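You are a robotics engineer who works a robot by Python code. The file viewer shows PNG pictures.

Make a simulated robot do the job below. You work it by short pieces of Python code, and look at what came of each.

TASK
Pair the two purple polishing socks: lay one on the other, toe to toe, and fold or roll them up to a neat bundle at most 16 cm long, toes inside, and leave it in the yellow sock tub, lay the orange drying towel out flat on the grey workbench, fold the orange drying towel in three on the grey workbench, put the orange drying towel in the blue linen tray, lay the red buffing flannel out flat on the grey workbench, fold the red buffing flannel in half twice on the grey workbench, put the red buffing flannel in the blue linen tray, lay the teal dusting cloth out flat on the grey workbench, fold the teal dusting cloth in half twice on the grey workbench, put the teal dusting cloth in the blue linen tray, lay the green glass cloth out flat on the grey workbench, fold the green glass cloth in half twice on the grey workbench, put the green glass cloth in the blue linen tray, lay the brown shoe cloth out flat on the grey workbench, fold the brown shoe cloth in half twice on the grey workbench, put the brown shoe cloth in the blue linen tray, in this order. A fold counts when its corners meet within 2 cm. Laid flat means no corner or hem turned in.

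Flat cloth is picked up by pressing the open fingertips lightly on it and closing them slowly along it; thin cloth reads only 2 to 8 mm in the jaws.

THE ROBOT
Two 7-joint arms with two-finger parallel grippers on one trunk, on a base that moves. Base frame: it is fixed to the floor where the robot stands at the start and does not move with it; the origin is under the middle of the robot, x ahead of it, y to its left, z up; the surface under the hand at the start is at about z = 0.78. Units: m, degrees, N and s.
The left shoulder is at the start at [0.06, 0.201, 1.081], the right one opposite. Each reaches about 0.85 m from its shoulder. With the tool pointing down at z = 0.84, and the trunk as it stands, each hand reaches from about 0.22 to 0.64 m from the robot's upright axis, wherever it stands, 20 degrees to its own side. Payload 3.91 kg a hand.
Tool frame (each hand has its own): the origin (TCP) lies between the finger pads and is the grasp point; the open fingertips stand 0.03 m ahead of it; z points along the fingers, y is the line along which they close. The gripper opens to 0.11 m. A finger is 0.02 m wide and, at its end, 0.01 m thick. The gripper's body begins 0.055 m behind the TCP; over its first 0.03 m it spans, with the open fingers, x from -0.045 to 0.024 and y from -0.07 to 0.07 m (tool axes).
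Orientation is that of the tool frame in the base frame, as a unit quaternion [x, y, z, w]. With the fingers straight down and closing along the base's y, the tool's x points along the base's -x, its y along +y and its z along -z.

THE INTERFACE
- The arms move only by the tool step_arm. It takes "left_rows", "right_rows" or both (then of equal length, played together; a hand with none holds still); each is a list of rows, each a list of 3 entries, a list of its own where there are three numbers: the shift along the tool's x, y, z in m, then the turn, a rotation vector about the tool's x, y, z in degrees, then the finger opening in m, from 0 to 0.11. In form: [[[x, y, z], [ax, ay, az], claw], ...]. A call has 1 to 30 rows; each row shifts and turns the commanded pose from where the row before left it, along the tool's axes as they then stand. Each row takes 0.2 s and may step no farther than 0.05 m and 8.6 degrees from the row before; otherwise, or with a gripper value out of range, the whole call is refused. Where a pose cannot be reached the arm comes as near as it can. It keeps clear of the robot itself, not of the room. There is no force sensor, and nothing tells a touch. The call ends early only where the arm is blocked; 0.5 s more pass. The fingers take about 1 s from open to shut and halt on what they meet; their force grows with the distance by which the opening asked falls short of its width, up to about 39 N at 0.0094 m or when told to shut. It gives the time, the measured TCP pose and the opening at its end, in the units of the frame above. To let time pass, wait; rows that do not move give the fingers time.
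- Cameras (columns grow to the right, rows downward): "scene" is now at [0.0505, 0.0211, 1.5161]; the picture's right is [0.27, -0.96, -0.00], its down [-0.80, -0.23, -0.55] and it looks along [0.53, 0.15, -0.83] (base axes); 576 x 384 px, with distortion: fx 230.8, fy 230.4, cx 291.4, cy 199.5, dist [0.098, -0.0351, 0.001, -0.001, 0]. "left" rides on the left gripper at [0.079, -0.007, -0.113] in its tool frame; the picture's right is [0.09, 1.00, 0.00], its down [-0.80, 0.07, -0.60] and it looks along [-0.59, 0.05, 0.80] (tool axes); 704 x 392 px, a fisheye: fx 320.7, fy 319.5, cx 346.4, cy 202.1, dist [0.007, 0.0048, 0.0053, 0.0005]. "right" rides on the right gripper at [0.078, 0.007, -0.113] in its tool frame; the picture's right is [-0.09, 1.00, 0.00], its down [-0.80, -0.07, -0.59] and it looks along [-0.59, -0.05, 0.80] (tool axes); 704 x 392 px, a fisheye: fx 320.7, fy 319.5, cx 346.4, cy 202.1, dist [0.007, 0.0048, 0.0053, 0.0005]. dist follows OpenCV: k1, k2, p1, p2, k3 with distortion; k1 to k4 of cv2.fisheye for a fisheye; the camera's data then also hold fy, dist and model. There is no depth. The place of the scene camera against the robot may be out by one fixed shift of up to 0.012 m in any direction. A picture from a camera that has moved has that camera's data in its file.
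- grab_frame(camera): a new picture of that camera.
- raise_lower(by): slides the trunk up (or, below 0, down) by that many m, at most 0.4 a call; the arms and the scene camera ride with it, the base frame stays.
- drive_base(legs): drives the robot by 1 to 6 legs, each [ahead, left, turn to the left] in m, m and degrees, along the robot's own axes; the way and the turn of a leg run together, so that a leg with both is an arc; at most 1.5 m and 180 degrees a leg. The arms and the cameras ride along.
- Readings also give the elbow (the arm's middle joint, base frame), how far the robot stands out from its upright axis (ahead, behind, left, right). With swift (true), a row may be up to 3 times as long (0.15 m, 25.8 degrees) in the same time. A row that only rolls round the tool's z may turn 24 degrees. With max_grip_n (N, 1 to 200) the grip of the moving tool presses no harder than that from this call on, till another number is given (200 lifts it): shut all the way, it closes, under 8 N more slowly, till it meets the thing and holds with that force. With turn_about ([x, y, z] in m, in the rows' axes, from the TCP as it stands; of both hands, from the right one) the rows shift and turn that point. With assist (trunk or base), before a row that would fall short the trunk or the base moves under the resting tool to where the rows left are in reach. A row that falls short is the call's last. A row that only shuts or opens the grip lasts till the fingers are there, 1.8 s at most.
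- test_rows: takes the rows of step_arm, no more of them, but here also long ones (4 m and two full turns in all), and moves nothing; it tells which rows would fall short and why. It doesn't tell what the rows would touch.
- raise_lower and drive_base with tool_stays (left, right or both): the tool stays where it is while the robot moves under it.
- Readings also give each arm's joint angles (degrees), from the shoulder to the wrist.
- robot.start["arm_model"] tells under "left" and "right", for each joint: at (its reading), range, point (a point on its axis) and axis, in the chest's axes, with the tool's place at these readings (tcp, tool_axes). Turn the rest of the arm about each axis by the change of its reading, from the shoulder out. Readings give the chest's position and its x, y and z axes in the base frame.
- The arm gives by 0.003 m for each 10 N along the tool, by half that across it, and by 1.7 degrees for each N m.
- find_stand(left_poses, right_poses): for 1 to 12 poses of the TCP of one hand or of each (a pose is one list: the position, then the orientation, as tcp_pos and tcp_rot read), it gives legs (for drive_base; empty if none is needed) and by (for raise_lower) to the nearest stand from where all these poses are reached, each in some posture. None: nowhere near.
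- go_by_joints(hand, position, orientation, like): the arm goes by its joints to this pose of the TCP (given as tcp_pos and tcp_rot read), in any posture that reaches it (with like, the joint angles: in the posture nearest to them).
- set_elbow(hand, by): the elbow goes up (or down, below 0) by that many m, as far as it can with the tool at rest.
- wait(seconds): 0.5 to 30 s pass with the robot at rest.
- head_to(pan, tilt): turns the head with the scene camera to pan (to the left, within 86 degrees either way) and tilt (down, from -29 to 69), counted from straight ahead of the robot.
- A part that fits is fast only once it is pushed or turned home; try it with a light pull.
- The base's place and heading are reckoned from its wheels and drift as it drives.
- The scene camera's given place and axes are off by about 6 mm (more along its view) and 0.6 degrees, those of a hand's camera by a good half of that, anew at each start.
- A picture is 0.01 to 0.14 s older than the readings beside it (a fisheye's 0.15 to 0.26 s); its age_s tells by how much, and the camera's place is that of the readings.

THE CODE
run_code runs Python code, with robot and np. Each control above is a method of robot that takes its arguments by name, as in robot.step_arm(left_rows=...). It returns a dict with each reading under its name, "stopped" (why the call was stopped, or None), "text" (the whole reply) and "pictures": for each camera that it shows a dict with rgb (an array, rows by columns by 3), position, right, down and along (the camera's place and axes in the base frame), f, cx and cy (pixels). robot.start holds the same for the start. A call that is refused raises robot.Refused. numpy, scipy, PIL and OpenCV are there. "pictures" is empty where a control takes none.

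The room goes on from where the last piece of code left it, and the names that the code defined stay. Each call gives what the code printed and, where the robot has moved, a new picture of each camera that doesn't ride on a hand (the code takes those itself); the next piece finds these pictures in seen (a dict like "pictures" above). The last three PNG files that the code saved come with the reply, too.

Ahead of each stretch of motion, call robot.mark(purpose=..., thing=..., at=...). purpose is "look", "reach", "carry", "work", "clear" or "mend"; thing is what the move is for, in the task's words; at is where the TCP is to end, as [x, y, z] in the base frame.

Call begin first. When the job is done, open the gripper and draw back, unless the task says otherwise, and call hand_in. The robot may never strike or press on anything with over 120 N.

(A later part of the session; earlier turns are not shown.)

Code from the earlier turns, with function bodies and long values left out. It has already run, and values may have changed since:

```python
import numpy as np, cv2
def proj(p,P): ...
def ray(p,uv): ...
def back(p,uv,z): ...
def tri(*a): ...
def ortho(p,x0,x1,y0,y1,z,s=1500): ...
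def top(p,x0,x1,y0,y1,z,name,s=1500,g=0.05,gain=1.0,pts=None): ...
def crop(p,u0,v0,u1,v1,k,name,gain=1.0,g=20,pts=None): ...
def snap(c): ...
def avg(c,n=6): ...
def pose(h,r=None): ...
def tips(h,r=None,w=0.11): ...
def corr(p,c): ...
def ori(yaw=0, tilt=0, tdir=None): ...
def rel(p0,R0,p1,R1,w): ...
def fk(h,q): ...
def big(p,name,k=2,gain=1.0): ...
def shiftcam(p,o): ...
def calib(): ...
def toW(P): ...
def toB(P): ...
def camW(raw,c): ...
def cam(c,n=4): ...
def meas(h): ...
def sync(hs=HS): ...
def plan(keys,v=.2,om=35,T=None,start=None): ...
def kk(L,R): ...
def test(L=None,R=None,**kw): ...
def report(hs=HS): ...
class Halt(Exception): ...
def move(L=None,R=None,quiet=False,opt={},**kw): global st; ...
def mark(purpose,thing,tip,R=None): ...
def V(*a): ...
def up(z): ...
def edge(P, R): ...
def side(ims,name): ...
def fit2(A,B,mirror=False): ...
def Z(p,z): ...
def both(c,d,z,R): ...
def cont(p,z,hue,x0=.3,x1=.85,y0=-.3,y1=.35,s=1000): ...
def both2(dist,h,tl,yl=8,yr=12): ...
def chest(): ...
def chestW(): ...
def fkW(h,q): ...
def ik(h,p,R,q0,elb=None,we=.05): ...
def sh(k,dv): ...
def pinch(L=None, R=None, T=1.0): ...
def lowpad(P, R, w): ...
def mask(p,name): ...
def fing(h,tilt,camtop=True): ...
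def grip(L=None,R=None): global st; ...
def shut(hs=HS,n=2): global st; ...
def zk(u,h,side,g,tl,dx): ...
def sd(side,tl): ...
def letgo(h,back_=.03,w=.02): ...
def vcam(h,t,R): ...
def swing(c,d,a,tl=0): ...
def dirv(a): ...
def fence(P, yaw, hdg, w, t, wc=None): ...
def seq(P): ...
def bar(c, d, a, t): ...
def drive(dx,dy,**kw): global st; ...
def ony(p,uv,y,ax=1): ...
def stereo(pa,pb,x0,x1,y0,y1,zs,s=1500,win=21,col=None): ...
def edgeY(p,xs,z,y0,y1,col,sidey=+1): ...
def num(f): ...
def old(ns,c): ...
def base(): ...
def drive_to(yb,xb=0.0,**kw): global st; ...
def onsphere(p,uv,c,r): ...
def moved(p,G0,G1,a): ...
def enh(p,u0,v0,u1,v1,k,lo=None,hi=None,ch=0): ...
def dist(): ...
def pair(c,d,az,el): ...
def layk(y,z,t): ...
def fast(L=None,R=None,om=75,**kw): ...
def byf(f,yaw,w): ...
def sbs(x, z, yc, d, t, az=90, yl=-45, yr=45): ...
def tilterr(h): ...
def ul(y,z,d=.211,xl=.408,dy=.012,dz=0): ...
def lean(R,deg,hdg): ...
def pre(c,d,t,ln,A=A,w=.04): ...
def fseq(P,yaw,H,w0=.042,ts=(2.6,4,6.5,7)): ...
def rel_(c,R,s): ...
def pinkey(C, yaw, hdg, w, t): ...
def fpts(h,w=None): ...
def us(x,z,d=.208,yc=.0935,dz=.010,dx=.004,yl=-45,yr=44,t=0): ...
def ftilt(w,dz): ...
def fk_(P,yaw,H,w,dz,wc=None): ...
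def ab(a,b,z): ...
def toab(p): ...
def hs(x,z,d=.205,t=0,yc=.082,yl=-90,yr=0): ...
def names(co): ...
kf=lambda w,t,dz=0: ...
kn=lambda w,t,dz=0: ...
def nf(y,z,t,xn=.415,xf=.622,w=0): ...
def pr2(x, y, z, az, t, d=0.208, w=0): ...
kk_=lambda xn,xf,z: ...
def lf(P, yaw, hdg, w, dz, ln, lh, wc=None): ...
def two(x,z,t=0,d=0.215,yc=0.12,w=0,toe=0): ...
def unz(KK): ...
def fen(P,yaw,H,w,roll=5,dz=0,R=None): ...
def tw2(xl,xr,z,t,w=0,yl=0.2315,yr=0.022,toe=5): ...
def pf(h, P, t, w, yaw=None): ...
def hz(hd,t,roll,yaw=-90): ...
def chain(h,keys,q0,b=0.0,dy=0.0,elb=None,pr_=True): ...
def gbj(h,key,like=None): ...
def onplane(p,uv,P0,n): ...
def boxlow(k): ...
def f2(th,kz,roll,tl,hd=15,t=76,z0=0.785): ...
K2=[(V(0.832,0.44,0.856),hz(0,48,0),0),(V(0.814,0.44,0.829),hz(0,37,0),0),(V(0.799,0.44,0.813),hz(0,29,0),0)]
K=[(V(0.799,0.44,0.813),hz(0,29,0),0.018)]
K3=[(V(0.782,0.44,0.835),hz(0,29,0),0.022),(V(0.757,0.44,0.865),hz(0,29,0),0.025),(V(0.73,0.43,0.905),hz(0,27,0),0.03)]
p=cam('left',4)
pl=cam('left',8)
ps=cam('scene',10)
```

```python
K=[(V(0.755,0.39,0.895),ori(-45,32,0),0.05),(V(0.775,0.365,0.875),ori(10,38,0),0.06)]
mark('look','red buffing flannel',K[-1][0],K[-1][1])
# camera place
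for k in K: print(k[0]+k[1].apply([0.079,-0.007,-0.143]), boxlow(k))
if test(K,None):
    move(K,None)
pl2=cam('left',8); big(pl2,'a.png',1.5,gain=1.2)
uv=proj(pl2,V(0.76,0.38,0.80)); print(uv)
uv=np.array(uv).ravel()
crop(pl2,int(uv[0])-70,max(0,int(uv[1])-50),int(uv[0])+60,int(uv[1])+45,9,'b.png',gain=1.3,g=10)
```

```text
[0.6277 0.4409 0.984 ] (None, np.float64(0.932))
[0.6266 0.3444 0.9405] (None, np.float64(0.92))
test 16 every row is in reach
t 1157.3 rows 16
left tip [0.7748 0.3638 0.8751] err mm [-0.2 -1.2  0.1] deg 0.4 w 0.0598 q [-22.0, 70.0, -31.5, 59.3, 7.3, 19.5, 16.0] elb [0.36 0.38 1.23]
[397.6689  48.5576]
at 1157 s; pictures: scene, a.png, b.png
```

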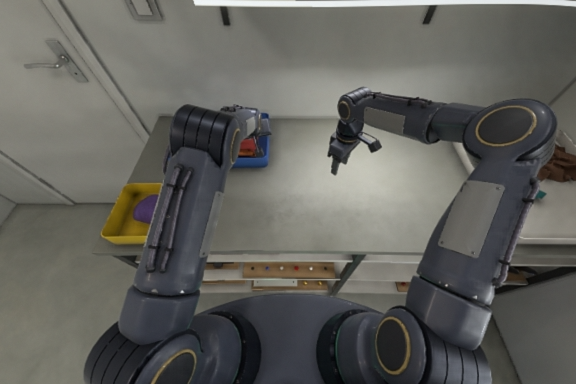

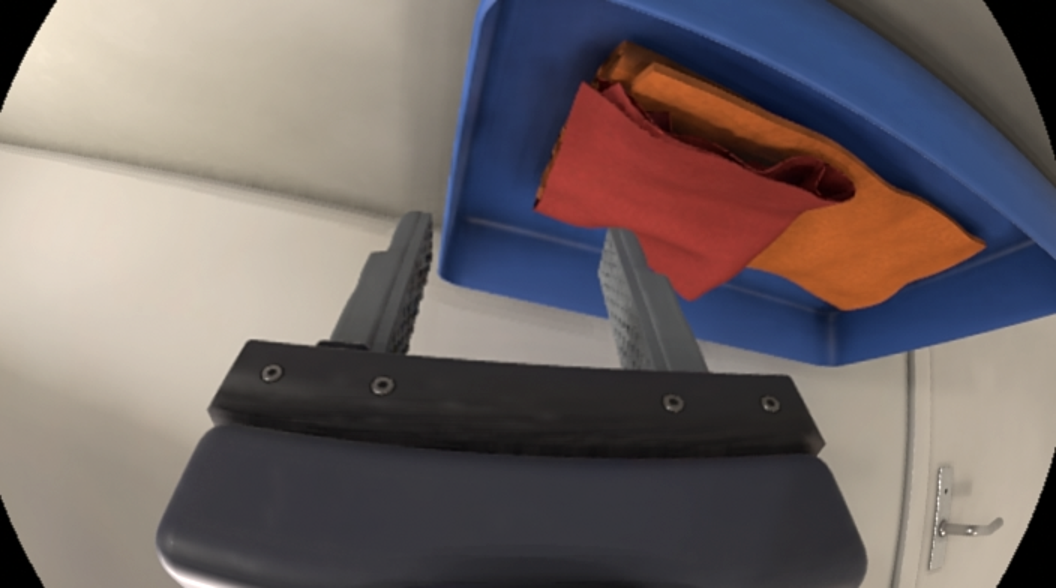

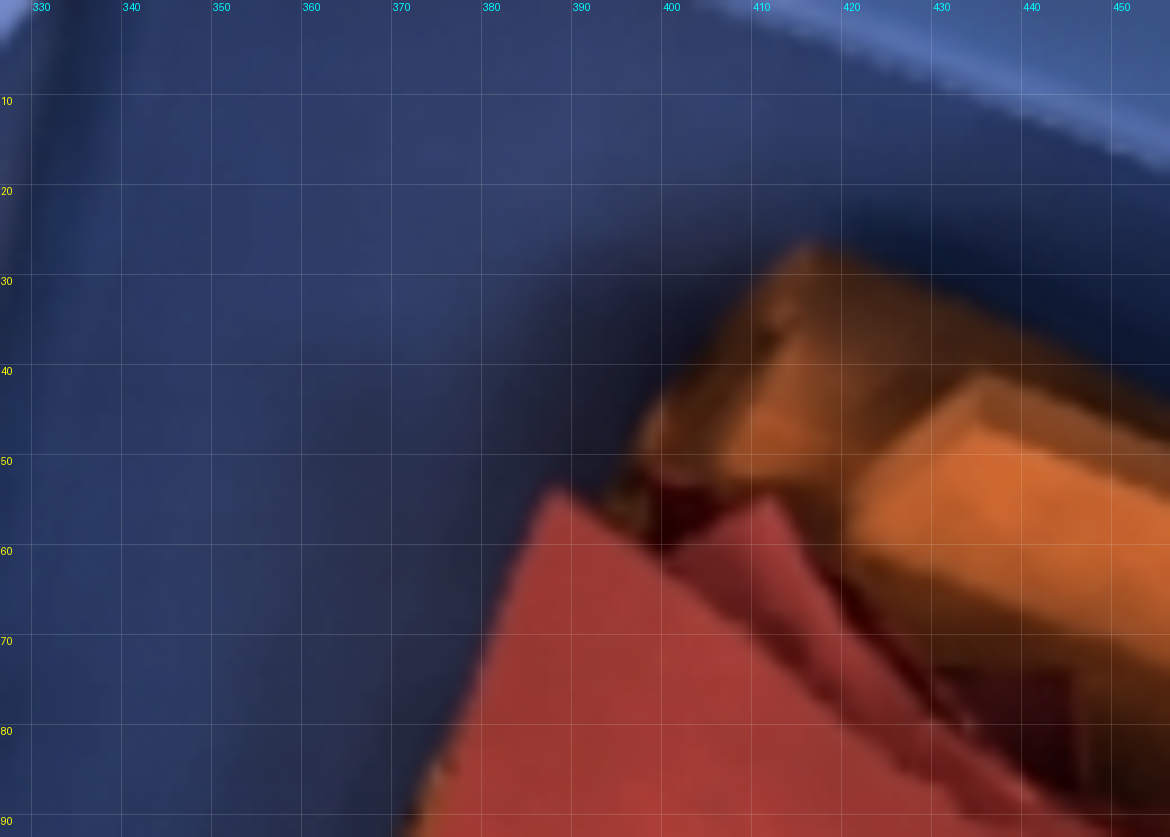

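```python
pl2=cam('left',24)
from PIL import Image
def gam(p,g=0.5,lo=0):
    q=dict(p); a=np.clip((p['rgb'].astype(float)-lo)/255,0,1); q['rgb']=(255*a**g); 
    q['rgb']=q['rgb'].astype(p['rgb'].dtype); return q
q=gam(pl2,0.5)
crop(q,380,35,480,115,11,'a.png',g=10)
crop(q,440,60,580,160,8,'b.png',g=10)
for uv in [(388,53),(412,54),(398,52),(446,74)]:
    print(uv,[np.round(back(pl2,uv,z),4) for z in (0.795,0.805)])
print(tri((pl,(317,158.5)),(pl2,(388,53))))
print(tri((pl,(316,148)),(pl2,(412,54))))
```

```text
(388, 53) [array([0.7714, 0.3771, 0.795 ]), array([0.7612, 0.3747, 0.805 ])]
(412, 54) [array([0.7656, 0.3912, 0.795 ]), array([0.7558, 0.3879, 0.805 ])]
(398, 52) [array([0.7678, 0.3826, 0.795 ]), array([0.7578, 0.3798, 0.805 ])]
(446, 74) [array([0.7729, 0.4189, 0.795 ]), array([0.7626, 0.4137, 0.805 ])]
(array([0.7575, 0.3742, 0.8079]), [0.0006, 0.0006])
(array([0.7541, 0.3865, 0.8083]), [0.0012, 0.0012])
at 1157 s; pictures: a.png, b.png
```

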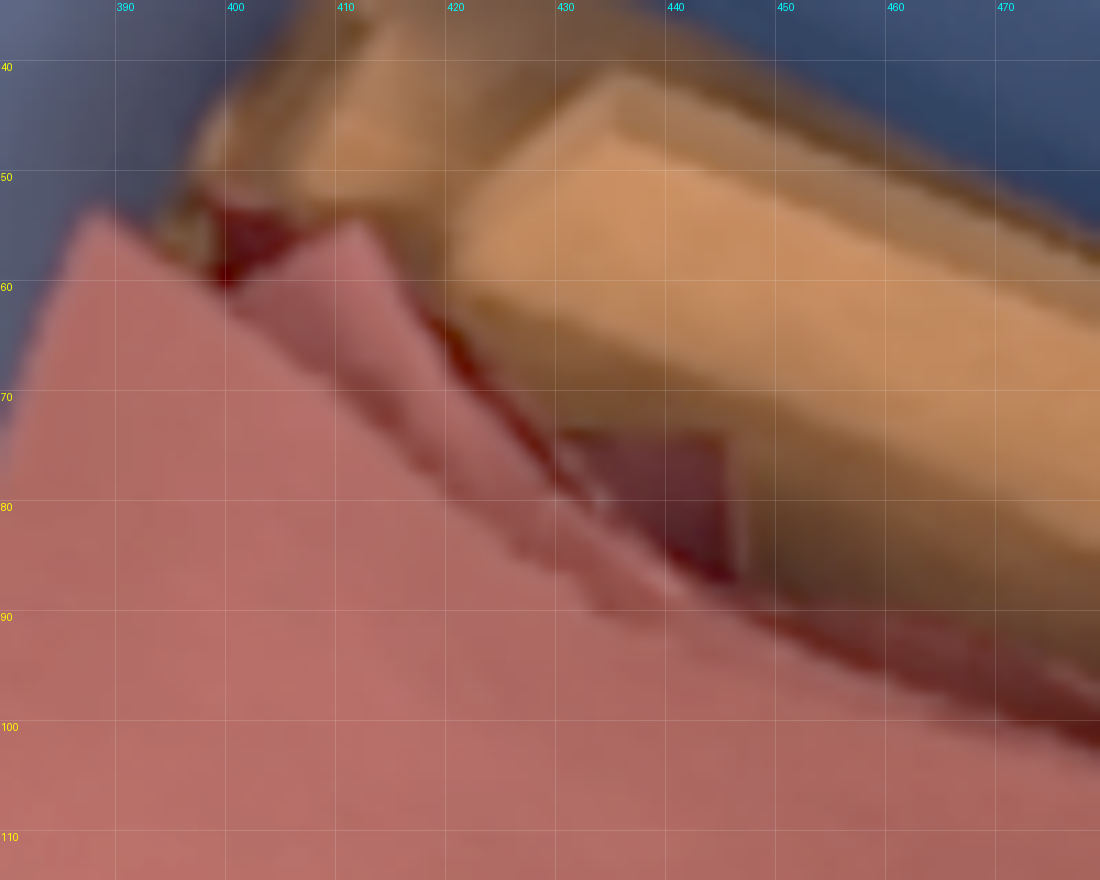

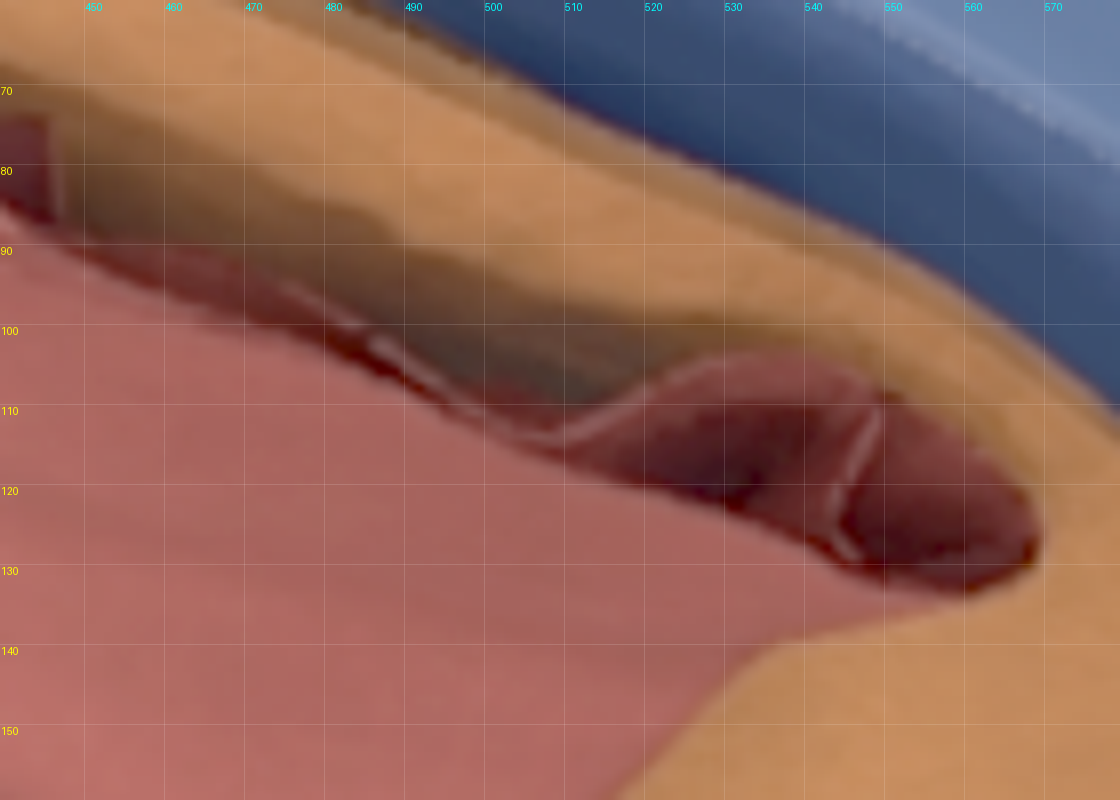

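```python
am=robot.start['arm_model']['left']
print([ (j['range']) for j in am['joints']] if 'joints' in am else am.keys())
a=top(gam(pl,0.6),0.72,0.80,0.36,0.53,0.80,None,s=6500,g=0.01)
b=top(gam(pl2,0.6),0.72,0.80,0.36,0.53,0.80,None,s=6500,g=0.01)
im=Image.new('RGB',(a.width,a.height*2)); im.paste(a,(0,0)); im.paste(b,(0,a.height)); im.save('a.png')
print(pl['position'],pl2['position'])
def nf(P,t,w,yaw=90):
    R=ori(yaw,t,0); y=R.as_matrix()[:,1]; y=y if y[0]>0 else -y
    return (np.array(P)+y*w/2,R,w)
KK=[nf(V(0.745,0.445,0.835),35,0.035),nf(V(0.757,0.445,0.812),35,0.035),nf(V(0.777,0.445,0.804),35,0.035),nf(V(0.777,0.37,0.804),35,0.035)]
print(test(KK,None))
q0=[-22.0, 70.0, -31.5, 59.3, 7.3, 19.5, 16.0]
```

```text
dict_keys(['at', 'range', 'point', 'axis', 'slides', 'tcp', 'tool_axes'])
[0.6559 0.5122 1.0328] [0.6221 0.3423 0.9418]
test 18 every row is in reach
True
at 1157 s; pictures: scene, a.png
```

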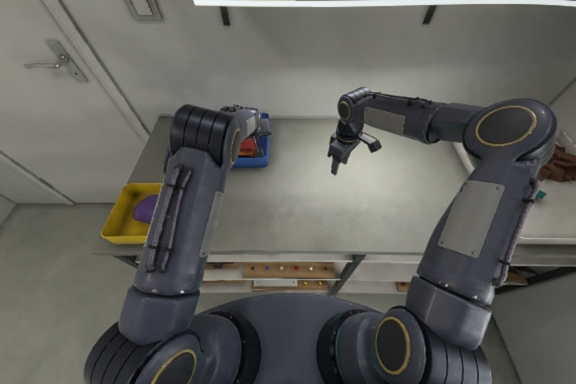

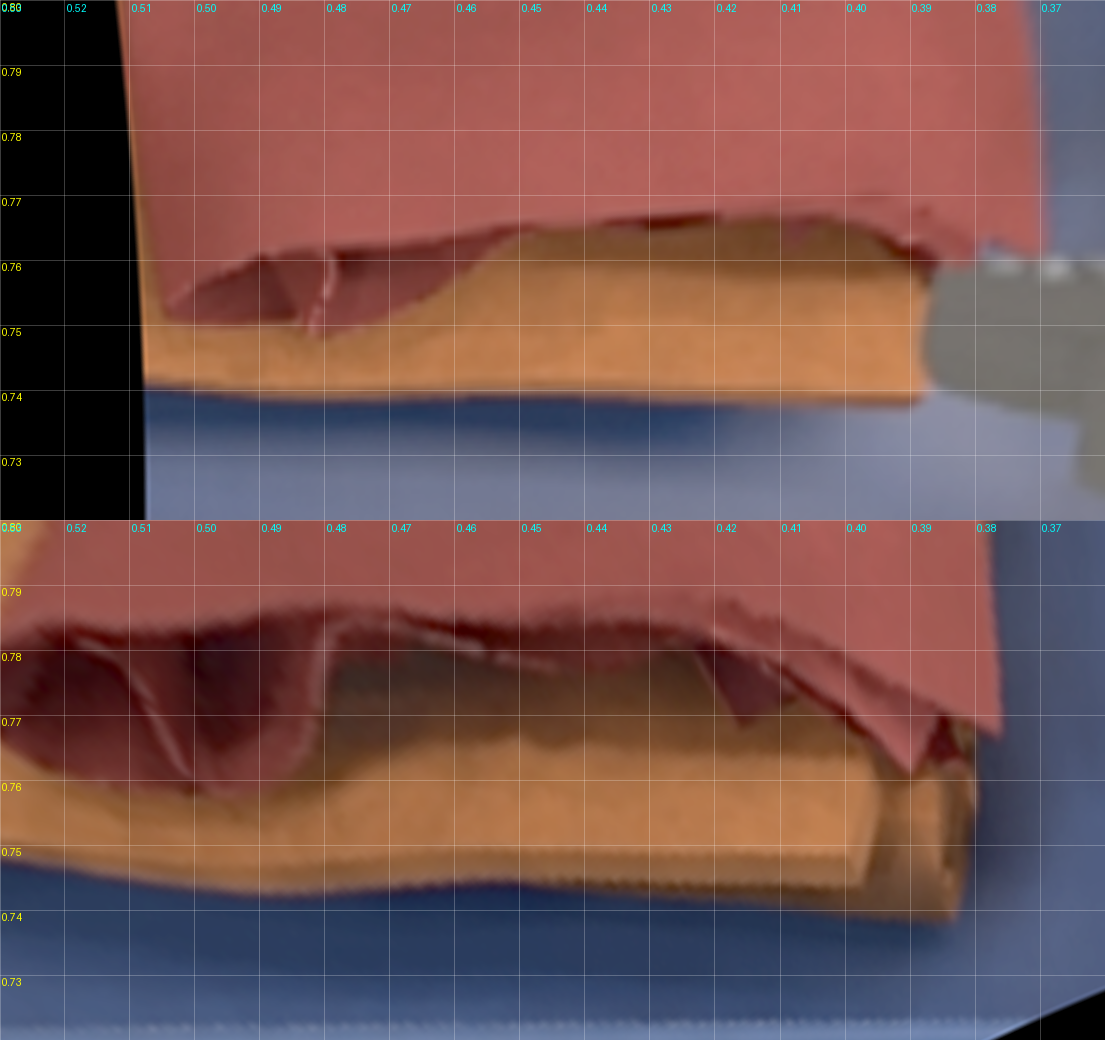

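```python
KK=[nf(V(0.742,0.44,0.85),40,0.04,yaw=70),nf(V(0.748,0.442,0.826),40,0.04),nf(V(0.765,0.442,0.8195),40,0.04)]
mark('mend','red buffing flannel',KK[-1][0],KK[-1][1])
if test(KK,None,v=0.08): move(KK,None,v=0.08)
pl3=cam('left',8); big(pl3,'a.png',1.5,gain=1.3)
crop(gam(pl3,0.6),300,60,520,260,5,'b.png',g=20)
```

```text
test 15 every row is in reach
t 1160.8 rows 15
left tip [0.7796 0.4393 0.8318] err mm [-0.7 -2.7 -0.6] deg 0.3 w 0.0398 q [-14.8, 72.6, -35.4, 60.1, 39.6, 14.6, 61.8] elb [0.38 0.41 1.2 ]
at 1161 s; pictures: scene, a.png, b.png
```

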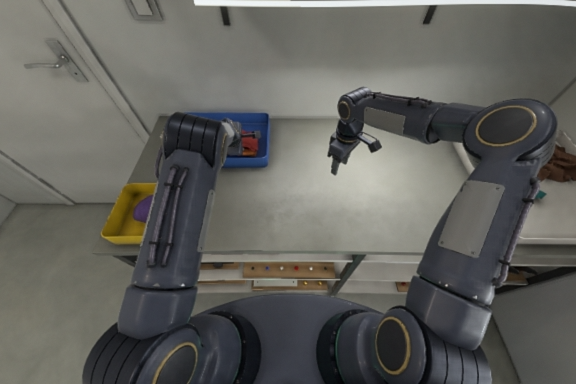

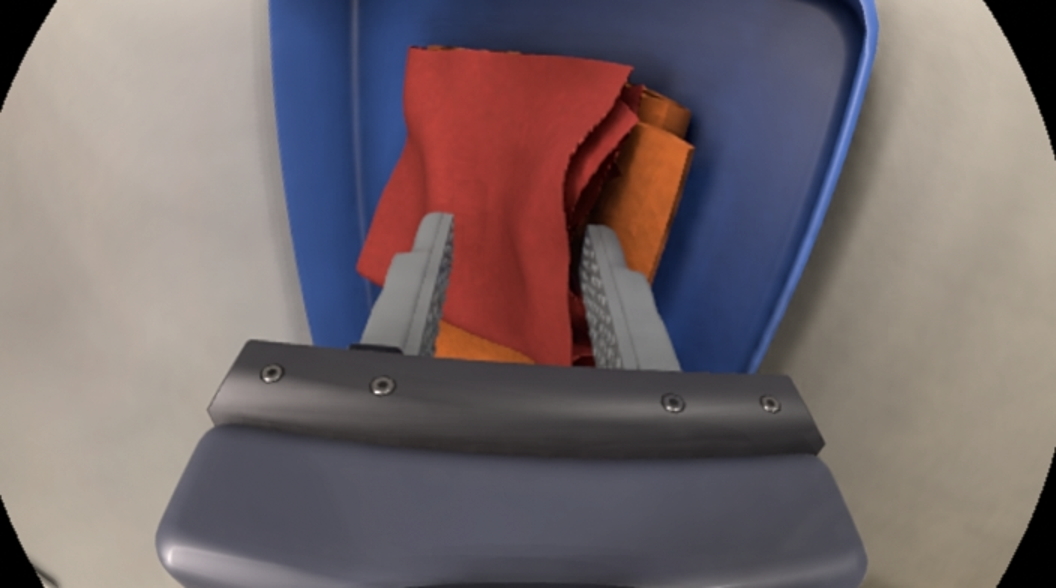

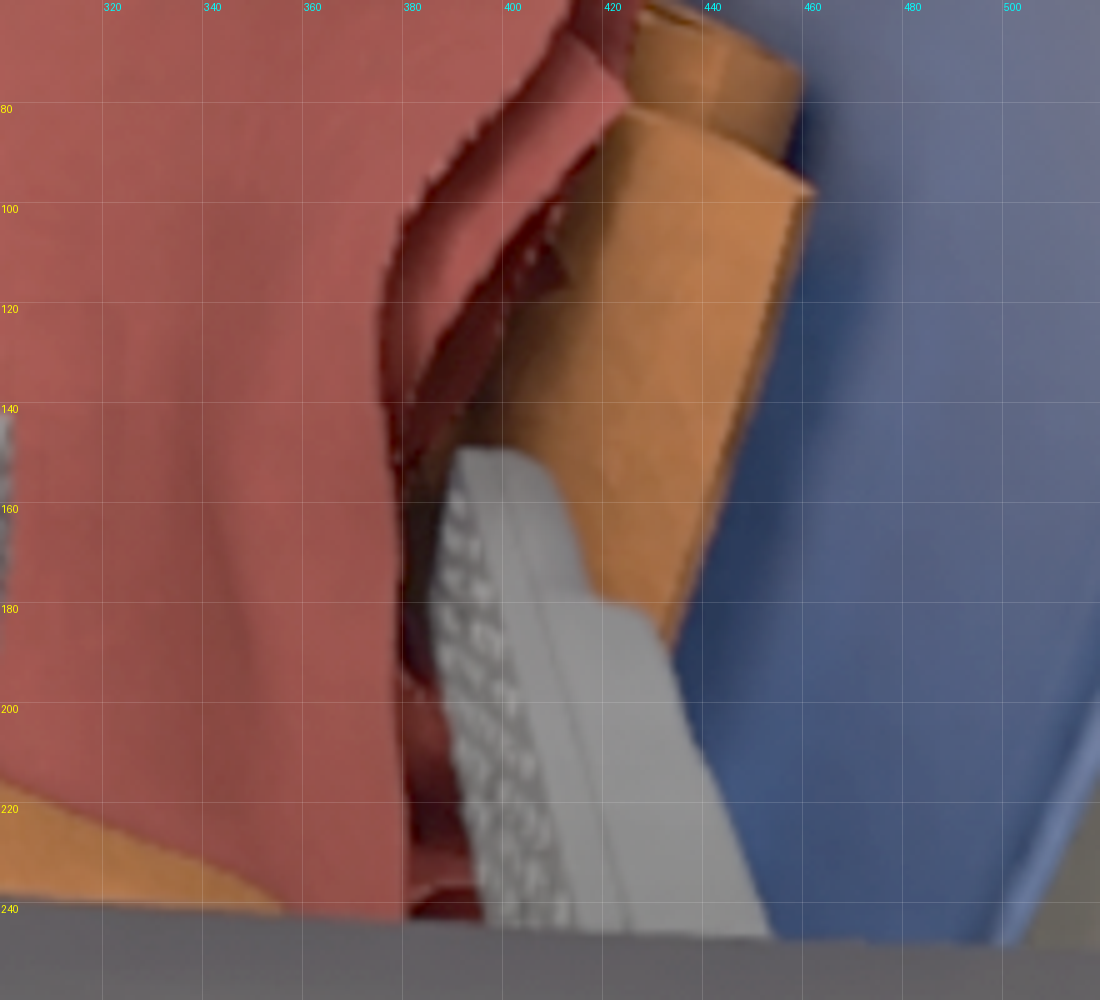

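```python
print('flap',tri((pl2,(446,74)),(pl3,(414,117))))
print('TL',tri((pl2,(412,54)),(pl3,(426,80))))
print('BL',tri((pl2,(388,53)),(pl3,(422,43))))
print('towel corner',tri((pl2,(435,47)),(pl3,(461,97))))
for uv in [(379,170),(377,120),(390,130)]:
    print(uv,[np.round(back(pl3,uv,z),4) for z in (0.81,0.82,0.83,0.84)])
print(pl3['position'])
print(proj(pl3,V(0.7643,0.429,0.819)),proj(pl3,V(0.7643,0.449,0.819)))
ps=cam('scene',10); crop(ps,200,110,280,170,12,'a.png',gain=1.4)
crop(gam(pl3,0.5),370,30,470,150,9,'b.png',g=10)
```

```text
flap (array([0.758 , 0.4126, 0.8095]), [0.0012, 0.0012])
TL (array([0.7594, 0.3923, 0.8012]), [0.0031, 0.0031])
BL (array([0.7651, 0.3764, 0.801 ]), [0.0008, 0.0008])
towel corner (array([0.7346, 0.3938, 0.8156]), [0.0006, 0.0006])
(379, 170) [array([0.7725, 0.4518, 0.81  ]), array([0.7668, 0.4453, 0.82  ]), array([0.7611, 0.4388, 0.83  ]), array([0.7554, 0.4323, 0.84  ])]
(377, 120) [array([0.779 , 0.4227, 0.81  ]), array([0.7728, 0.4182, 0.82  ]), array([0.7666, 0.4138, 0.83  ]), array([0.7605, 0.4094, 0.84  ])]
(390, 130) [array([0.7699, 0.4254, 0.81  ]), array([0.7644, 0.4208, 0.82  ]), array([0.7589, 0.4162, 0.83  ]), array([0.7534, 0.4116, 0.84  ])]
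[0.6922 0.3604 0.9507]
[388.724 144.119] [382.7884 177.0694]
at 1161 s; pictures: a.png, b.png
```

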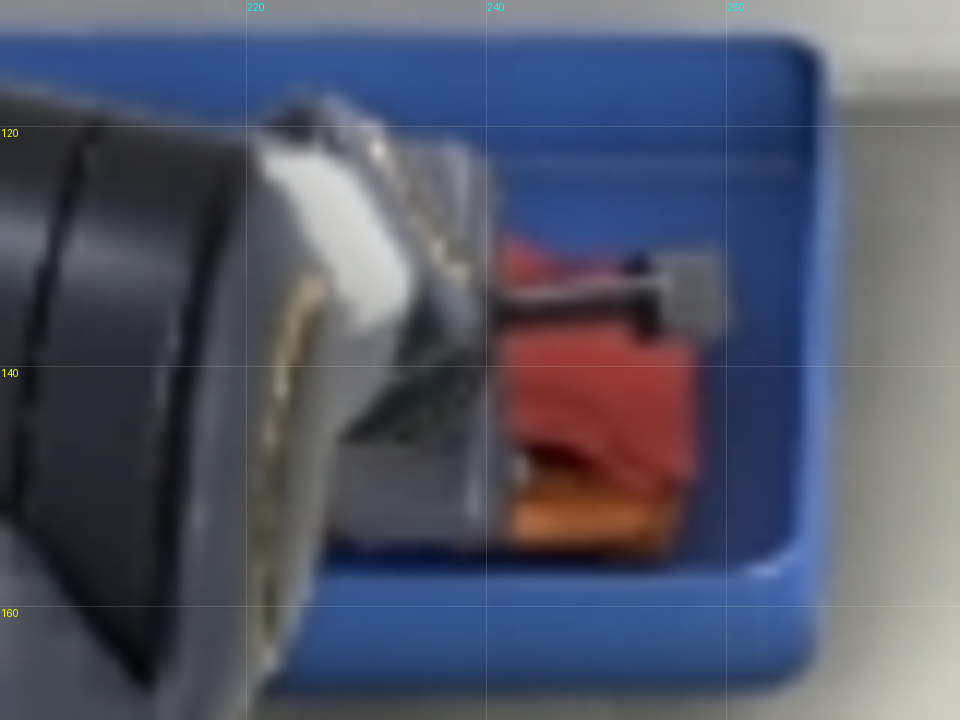

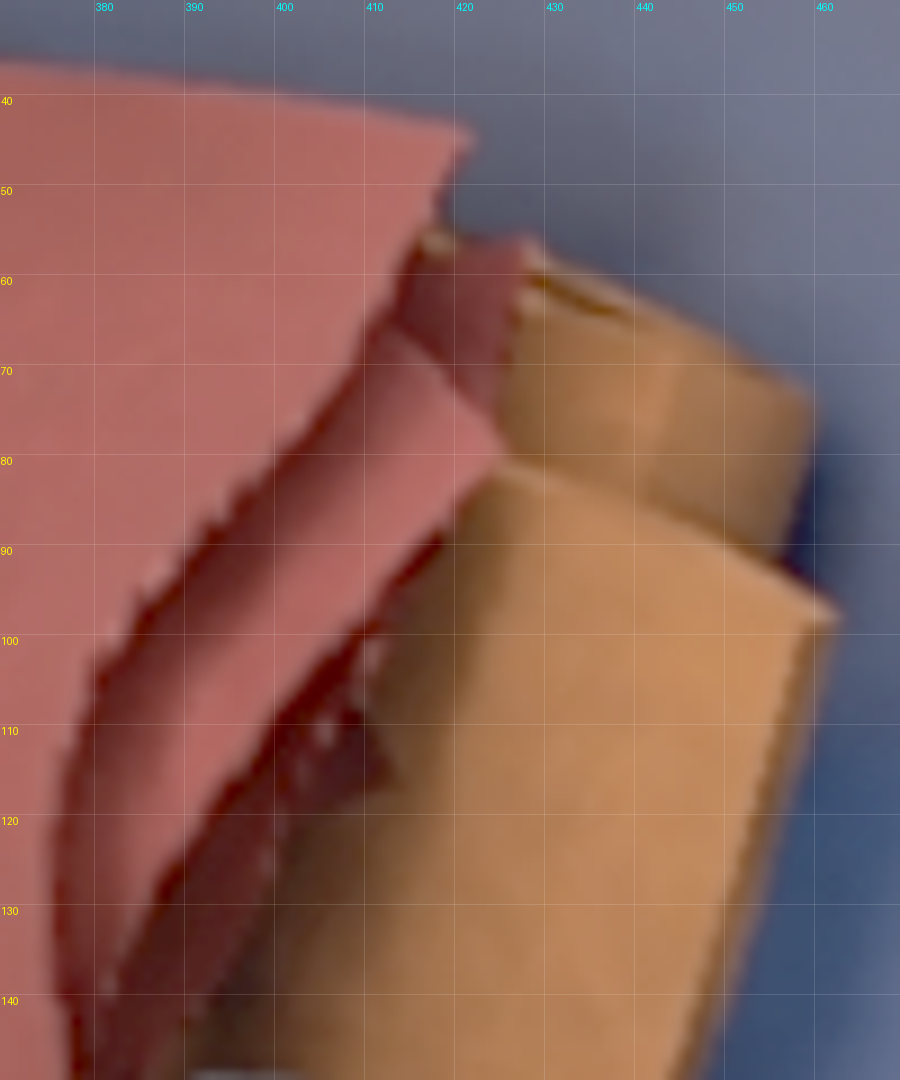

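```python
KK=[nf(V(0.772,0.440,0.8165),40,0.04),nf(V(0.772,0.402,0.8165),40,0.04)]
mark('mend','red buffing flannel',KK[-1][0],KK[-1][1])
if test(KK,None,v=0.035): move(KK,None,v=0.035)
pl4=cam('left',8); big(pl4,'a.png',1.5,gain=1.3)
crop(gam(pl4,0.6),320,50,500,220,6,'b.png',g=20)
```

```text
test 8 every row is in reach
t 1162.9 rows 8
left tip [0.7863 0.4015 0.8303] err mm [-1.  -0.5  1. ] deg 0.5 w 0.0398 q [-19.6, 76.8, -40.2, 57.0, 39.9, 16.5, 68.7] elb [0.38 0.37 1.19]
at 1163 s; pictures: scene, a.png, b.png
```

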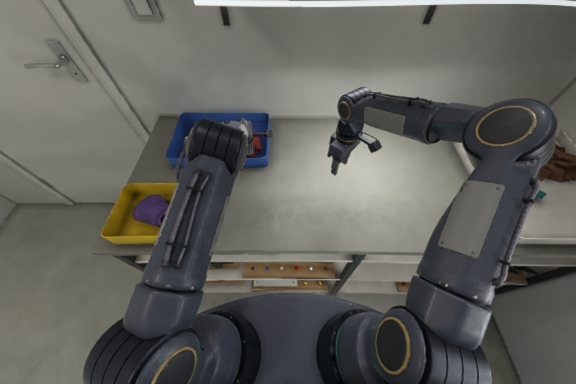

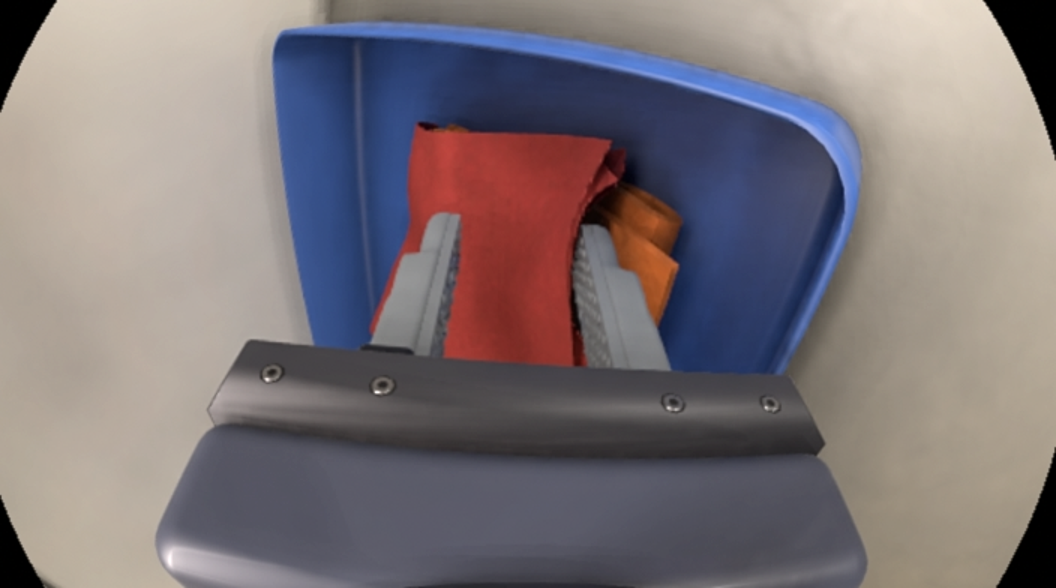

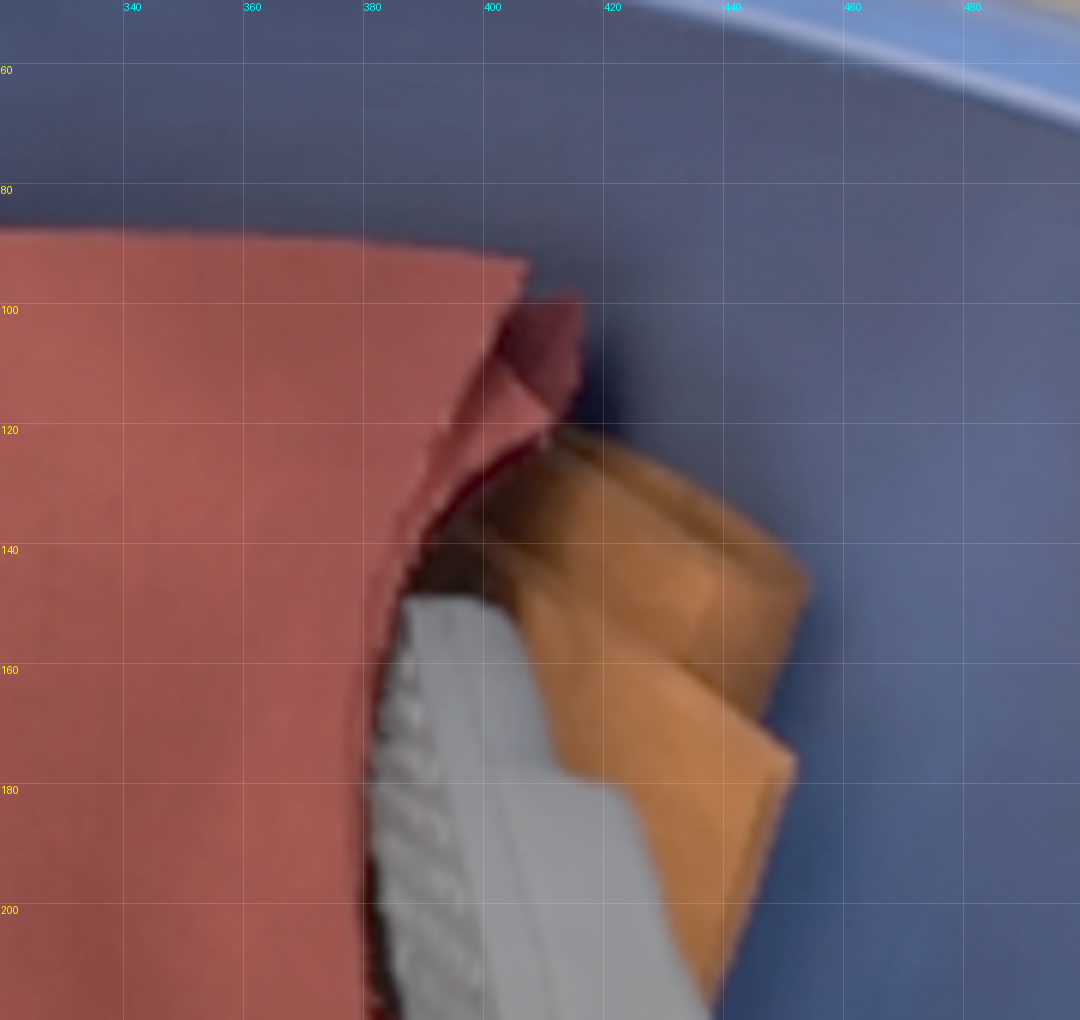

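```python
pl4=cam('left',24)
crop(gam(pl4,0.4),375,80,435,160,13,'b.png',g=10)
for uv in [(407,92),(416,99),(412,119)]:
    print(uv,[np.round(back(pl4,uv,z),4) for z in (0.795,0.805,0.815)])
```

```text
(407, 92) [array([0.7772, 0.366 , 0.795 ]), array([0.7721, 0.363 , 0.805 ]), array([0.767 , 0.3601, 0.815 ])]
(416, 99) [array([0.7711, 0.3682, 0.795 ]), array([0.7664, 0.3651, 0.805 ]), array([0.7617, 0.362 , 0.815 ])]
(412, 119) [array([0.7712, 0.38  , 0.795 ]), array([0.7665, 0.3761, 0.805 ]), array([0.7618, 0.3723, 0.815 ])]
at 1163 s; pictures: b.png
```

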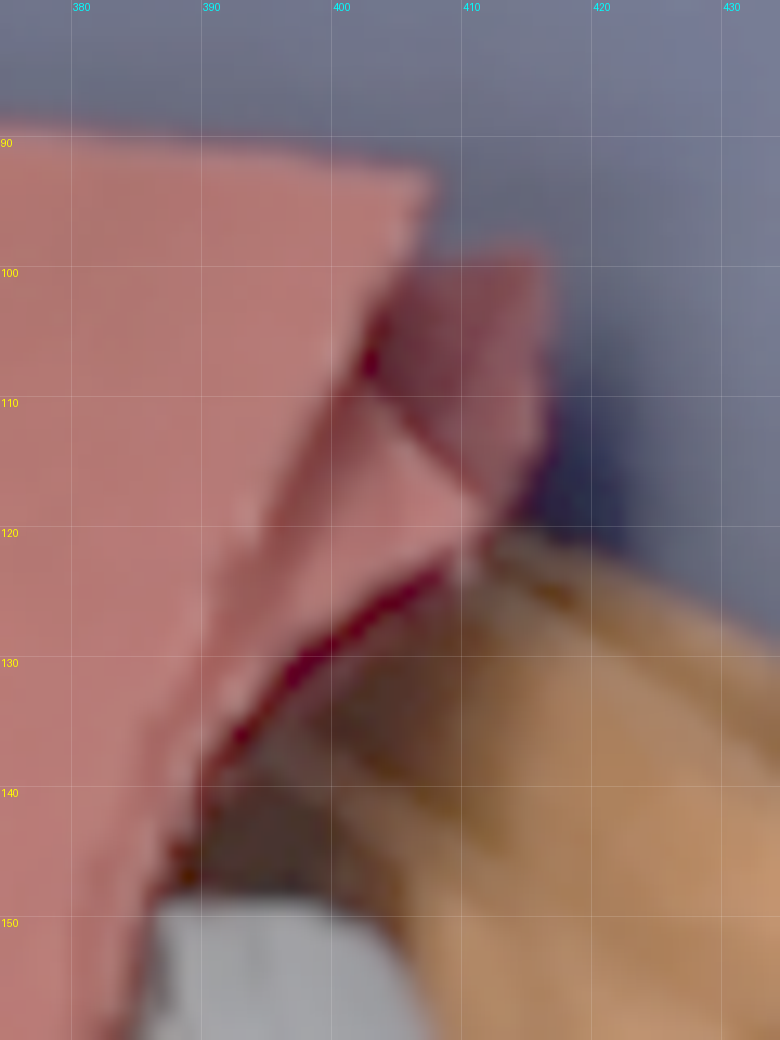

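```python
KK=[nf(V(0.757,0.402,0.821),40,0.04),nf(V(0.745,0.402,0.838),40,0.04),(V(0.765,0.39,0.865),ori(50,42,0),0.06)]
mark('clear','red buffing flannel',KK[-1][0],KK[-1][1])
print([boxlow(k) for k in KK],[k[0]+k[1].apply([0.079,-0.007,-0.143]) for k in KK])
if test(KK,None,v=0.06): move(KK,None,v=0.06)
pl5=cam('left',16); big(pl5,'a.png',1.5,gain=1.3)
uv=np.array(proj(pl5,V(0.765,0.385,0.80))).ravel(); print(uv)
crop(gam(pl5,0.5),int(uv[0])-50,max(0,int(uv[1])-40),int(uv[0])+60,int(uv[1])+60,10,'b.png',g=10)
```

```text
[(None, np.float64(0.854)), (None, np.float64(0.871)), (None, np.float64(0.882))] [array([0.6858, 0.323 , 0.9479]), array([0.6738, 0.323 , 0.9649]), array([0.6356, 0.325 , 0.9409])]
test 11 every row is in reach
t 1165.6 rows 11
left tip [0.7647 0.3906 0.8657] err mm [-0.3  0.6  0.7] deg 0.2 w 0.0598 q [-21.9, 68.4, -33.6, 67.5, 22.3, 9.5, 40.5] elb [0.36 0.38 1.24]
[399.7292  84.4607]
at 1166 s; pictures: scene, a.png, b.png
```

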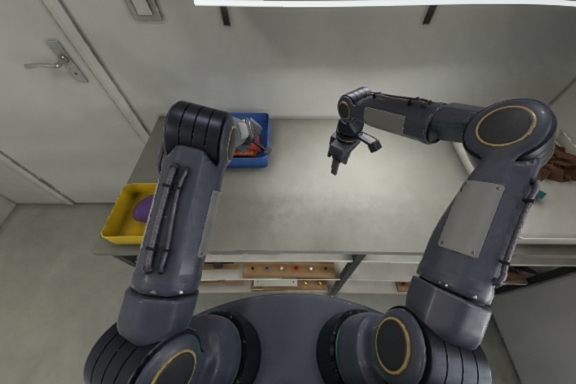

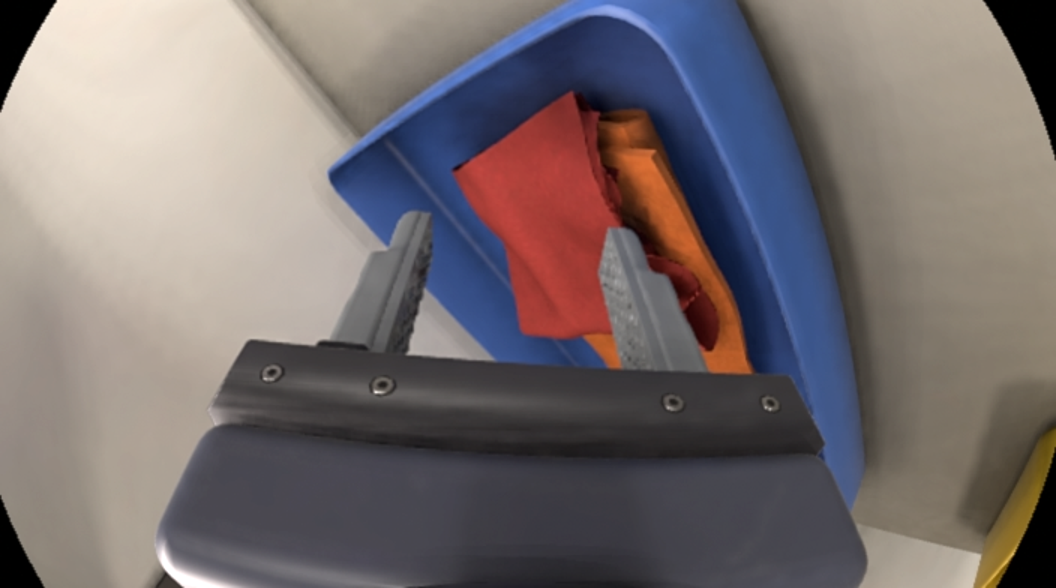

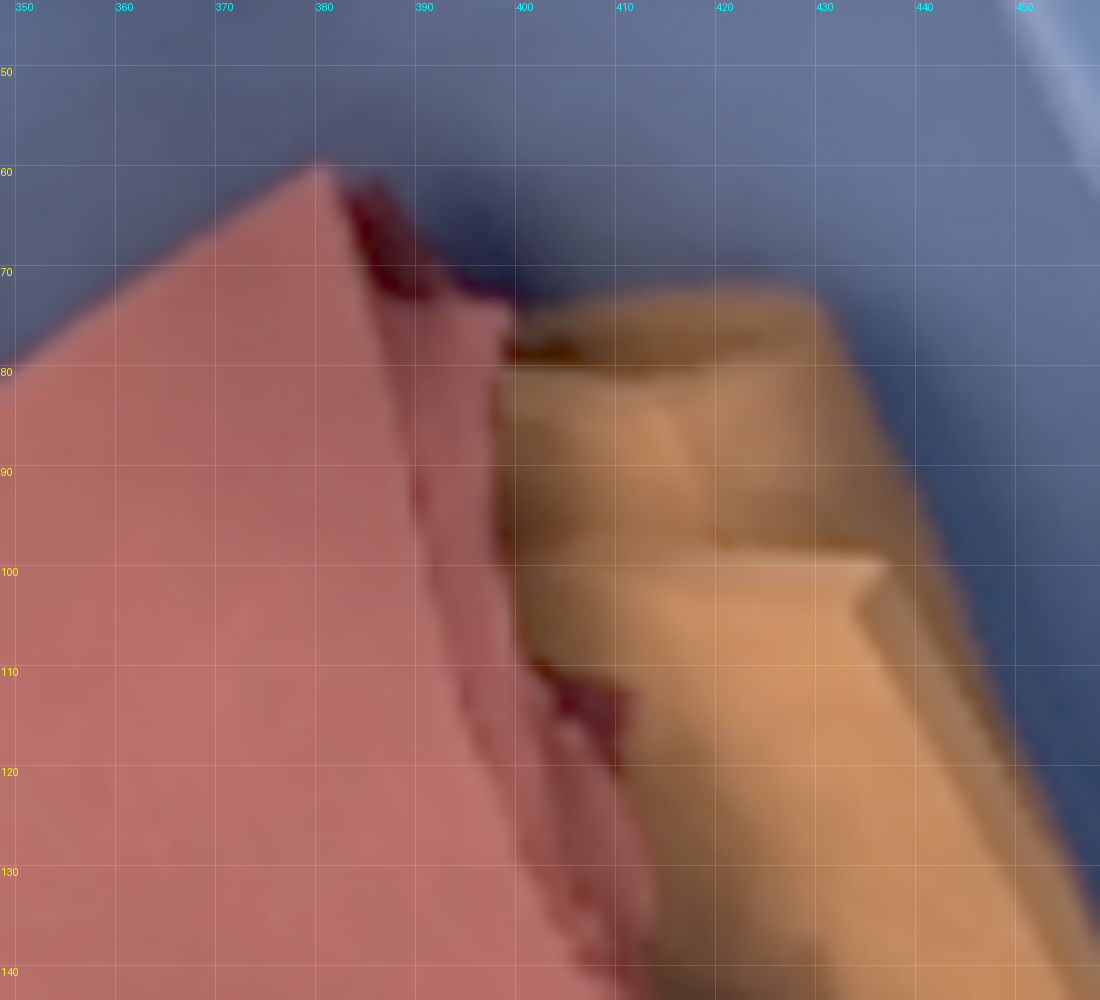

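```python
pl5=cam('left',24)
for uv in [(380,60),(386,61),(400,74),(412,112)]:
    print(uv,[np.round(back(pl5,uv,z),4) for z in (0.80,0.81)])
crop(gam(pl5,0.55),370,55,450,165,10,'a.png',g=0)
a=top(gam(pl2,0.6),0.73,0.79,0.35,0.47,0.81,None,s=8500,g=0.01)
b=top(gam(pl5,0.6),0.73,0.79,0.35,0.47,0.81,None,s=8500,g=0.01)
im=Image.new('RGB',(a.width,a.height*2)); im.paste(a,(0,0)); im.paste(b,(0,a.height)); im.save('b.png')
```

```text
(380, 60) [array([0.7677, 0.3654, 0.8   ]), array([0.7583, 0.3624, 0.81  ])]
(386, 61) [array([0.764 , 0.3674, 0.8   ]), array([0.7548, 0.3642, 0.81  ])]
(400, 74) [array([0.7601, 0.3783, 0.8   ]), array([0.7512, 0.3744, 0.81  ])]
(412, 112) [array([0.7688, 0.4065, 0.8   ]), array([0.7593, 0.4006, 0.81  ])]
at 1166 s; pictures: a.png, b.png
```

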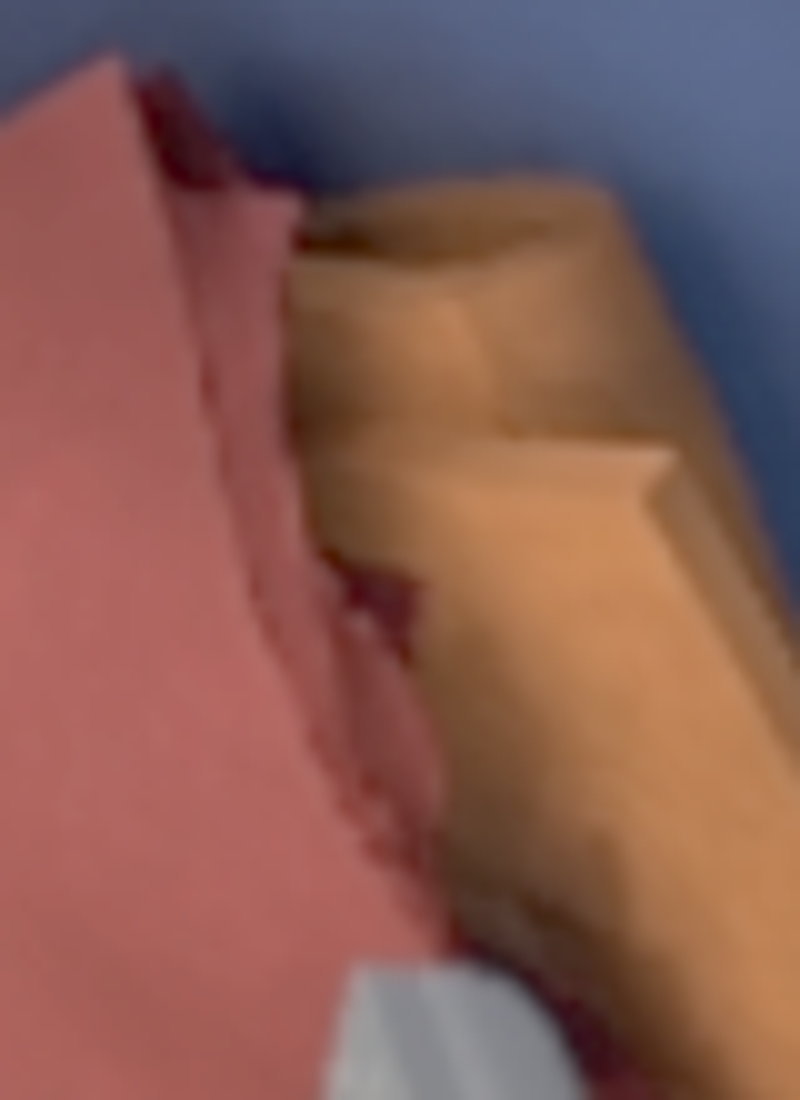

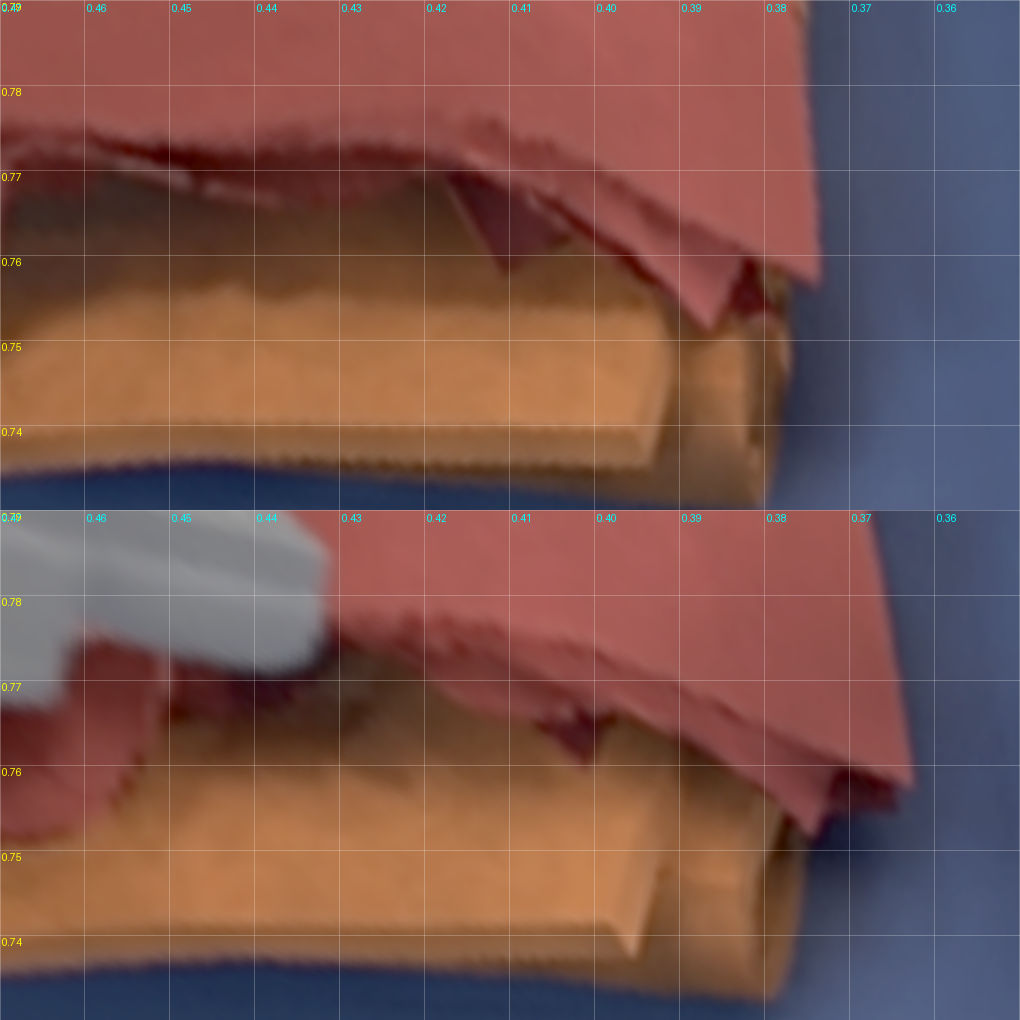

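```python
def ray(p,uv):
    v=back(p,uv,0.0)-np.array(p['position']); return v/np.linalg.norm(v)
def edir(p,a,b,q,c,d):
    n1=np.cross(ray(p,a),ray(p,b)); n2=np.cross(ray(q,c),ray(q,d)); v=np.cross(n1,n2); v/=np.linalg.norm(v)
    if v@(ray(p,b)-ray(p,a))<0 and True:
        r=ray(p,a); vp=v-(v@r)*r
        if vp@(ray(p,b)-r)<0: v=-v
    print(np.round(v,2),'angle of planes',np.degrees(np.arccos(abs(n1@n2)/np.linalg.norm(n1)/np.linalg.norm(n2))).round(1))
edir(pl2,(445.5,74),(447,87),pl3,(414,117),(402,120))
edir(pl2,(445.5,74),(431,73.5),pl3,(414,117),(409,107))
a=crop(gam(pl,0.45),305,100,345,165,14,'a.png',g=10)
crop(gam(pl3,0.35),385,90,430,135,20,'b.png',g=10)
print(proj(pl,V(0.758,0.4126,0.8095)))
```

```text
Traceback (most recent call last):
  File "code402", line 2, in ray
    v=back(p,uv,0.0)-np.array(p['position']); return v/np.linalg.norm(v)
      ~~~~^^^^^^^^^^
  File "code402", line 2, in ray
    v=back(p,uv,0.0)-np.array(p['position']); return v/np.linalg.norm(v)
      ~~~~^^^^^^^^^^
  File "code402", line 2, in ray
    v=back(p,uv,0.0)-np.array(p['position']); return v/np.linalg.norm(v)
      ~~~~^^^^^^^^^^
RecursionError: maximum recursion depth exceeded
at 1166 s; pictures: none, as the robot has not moved
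```

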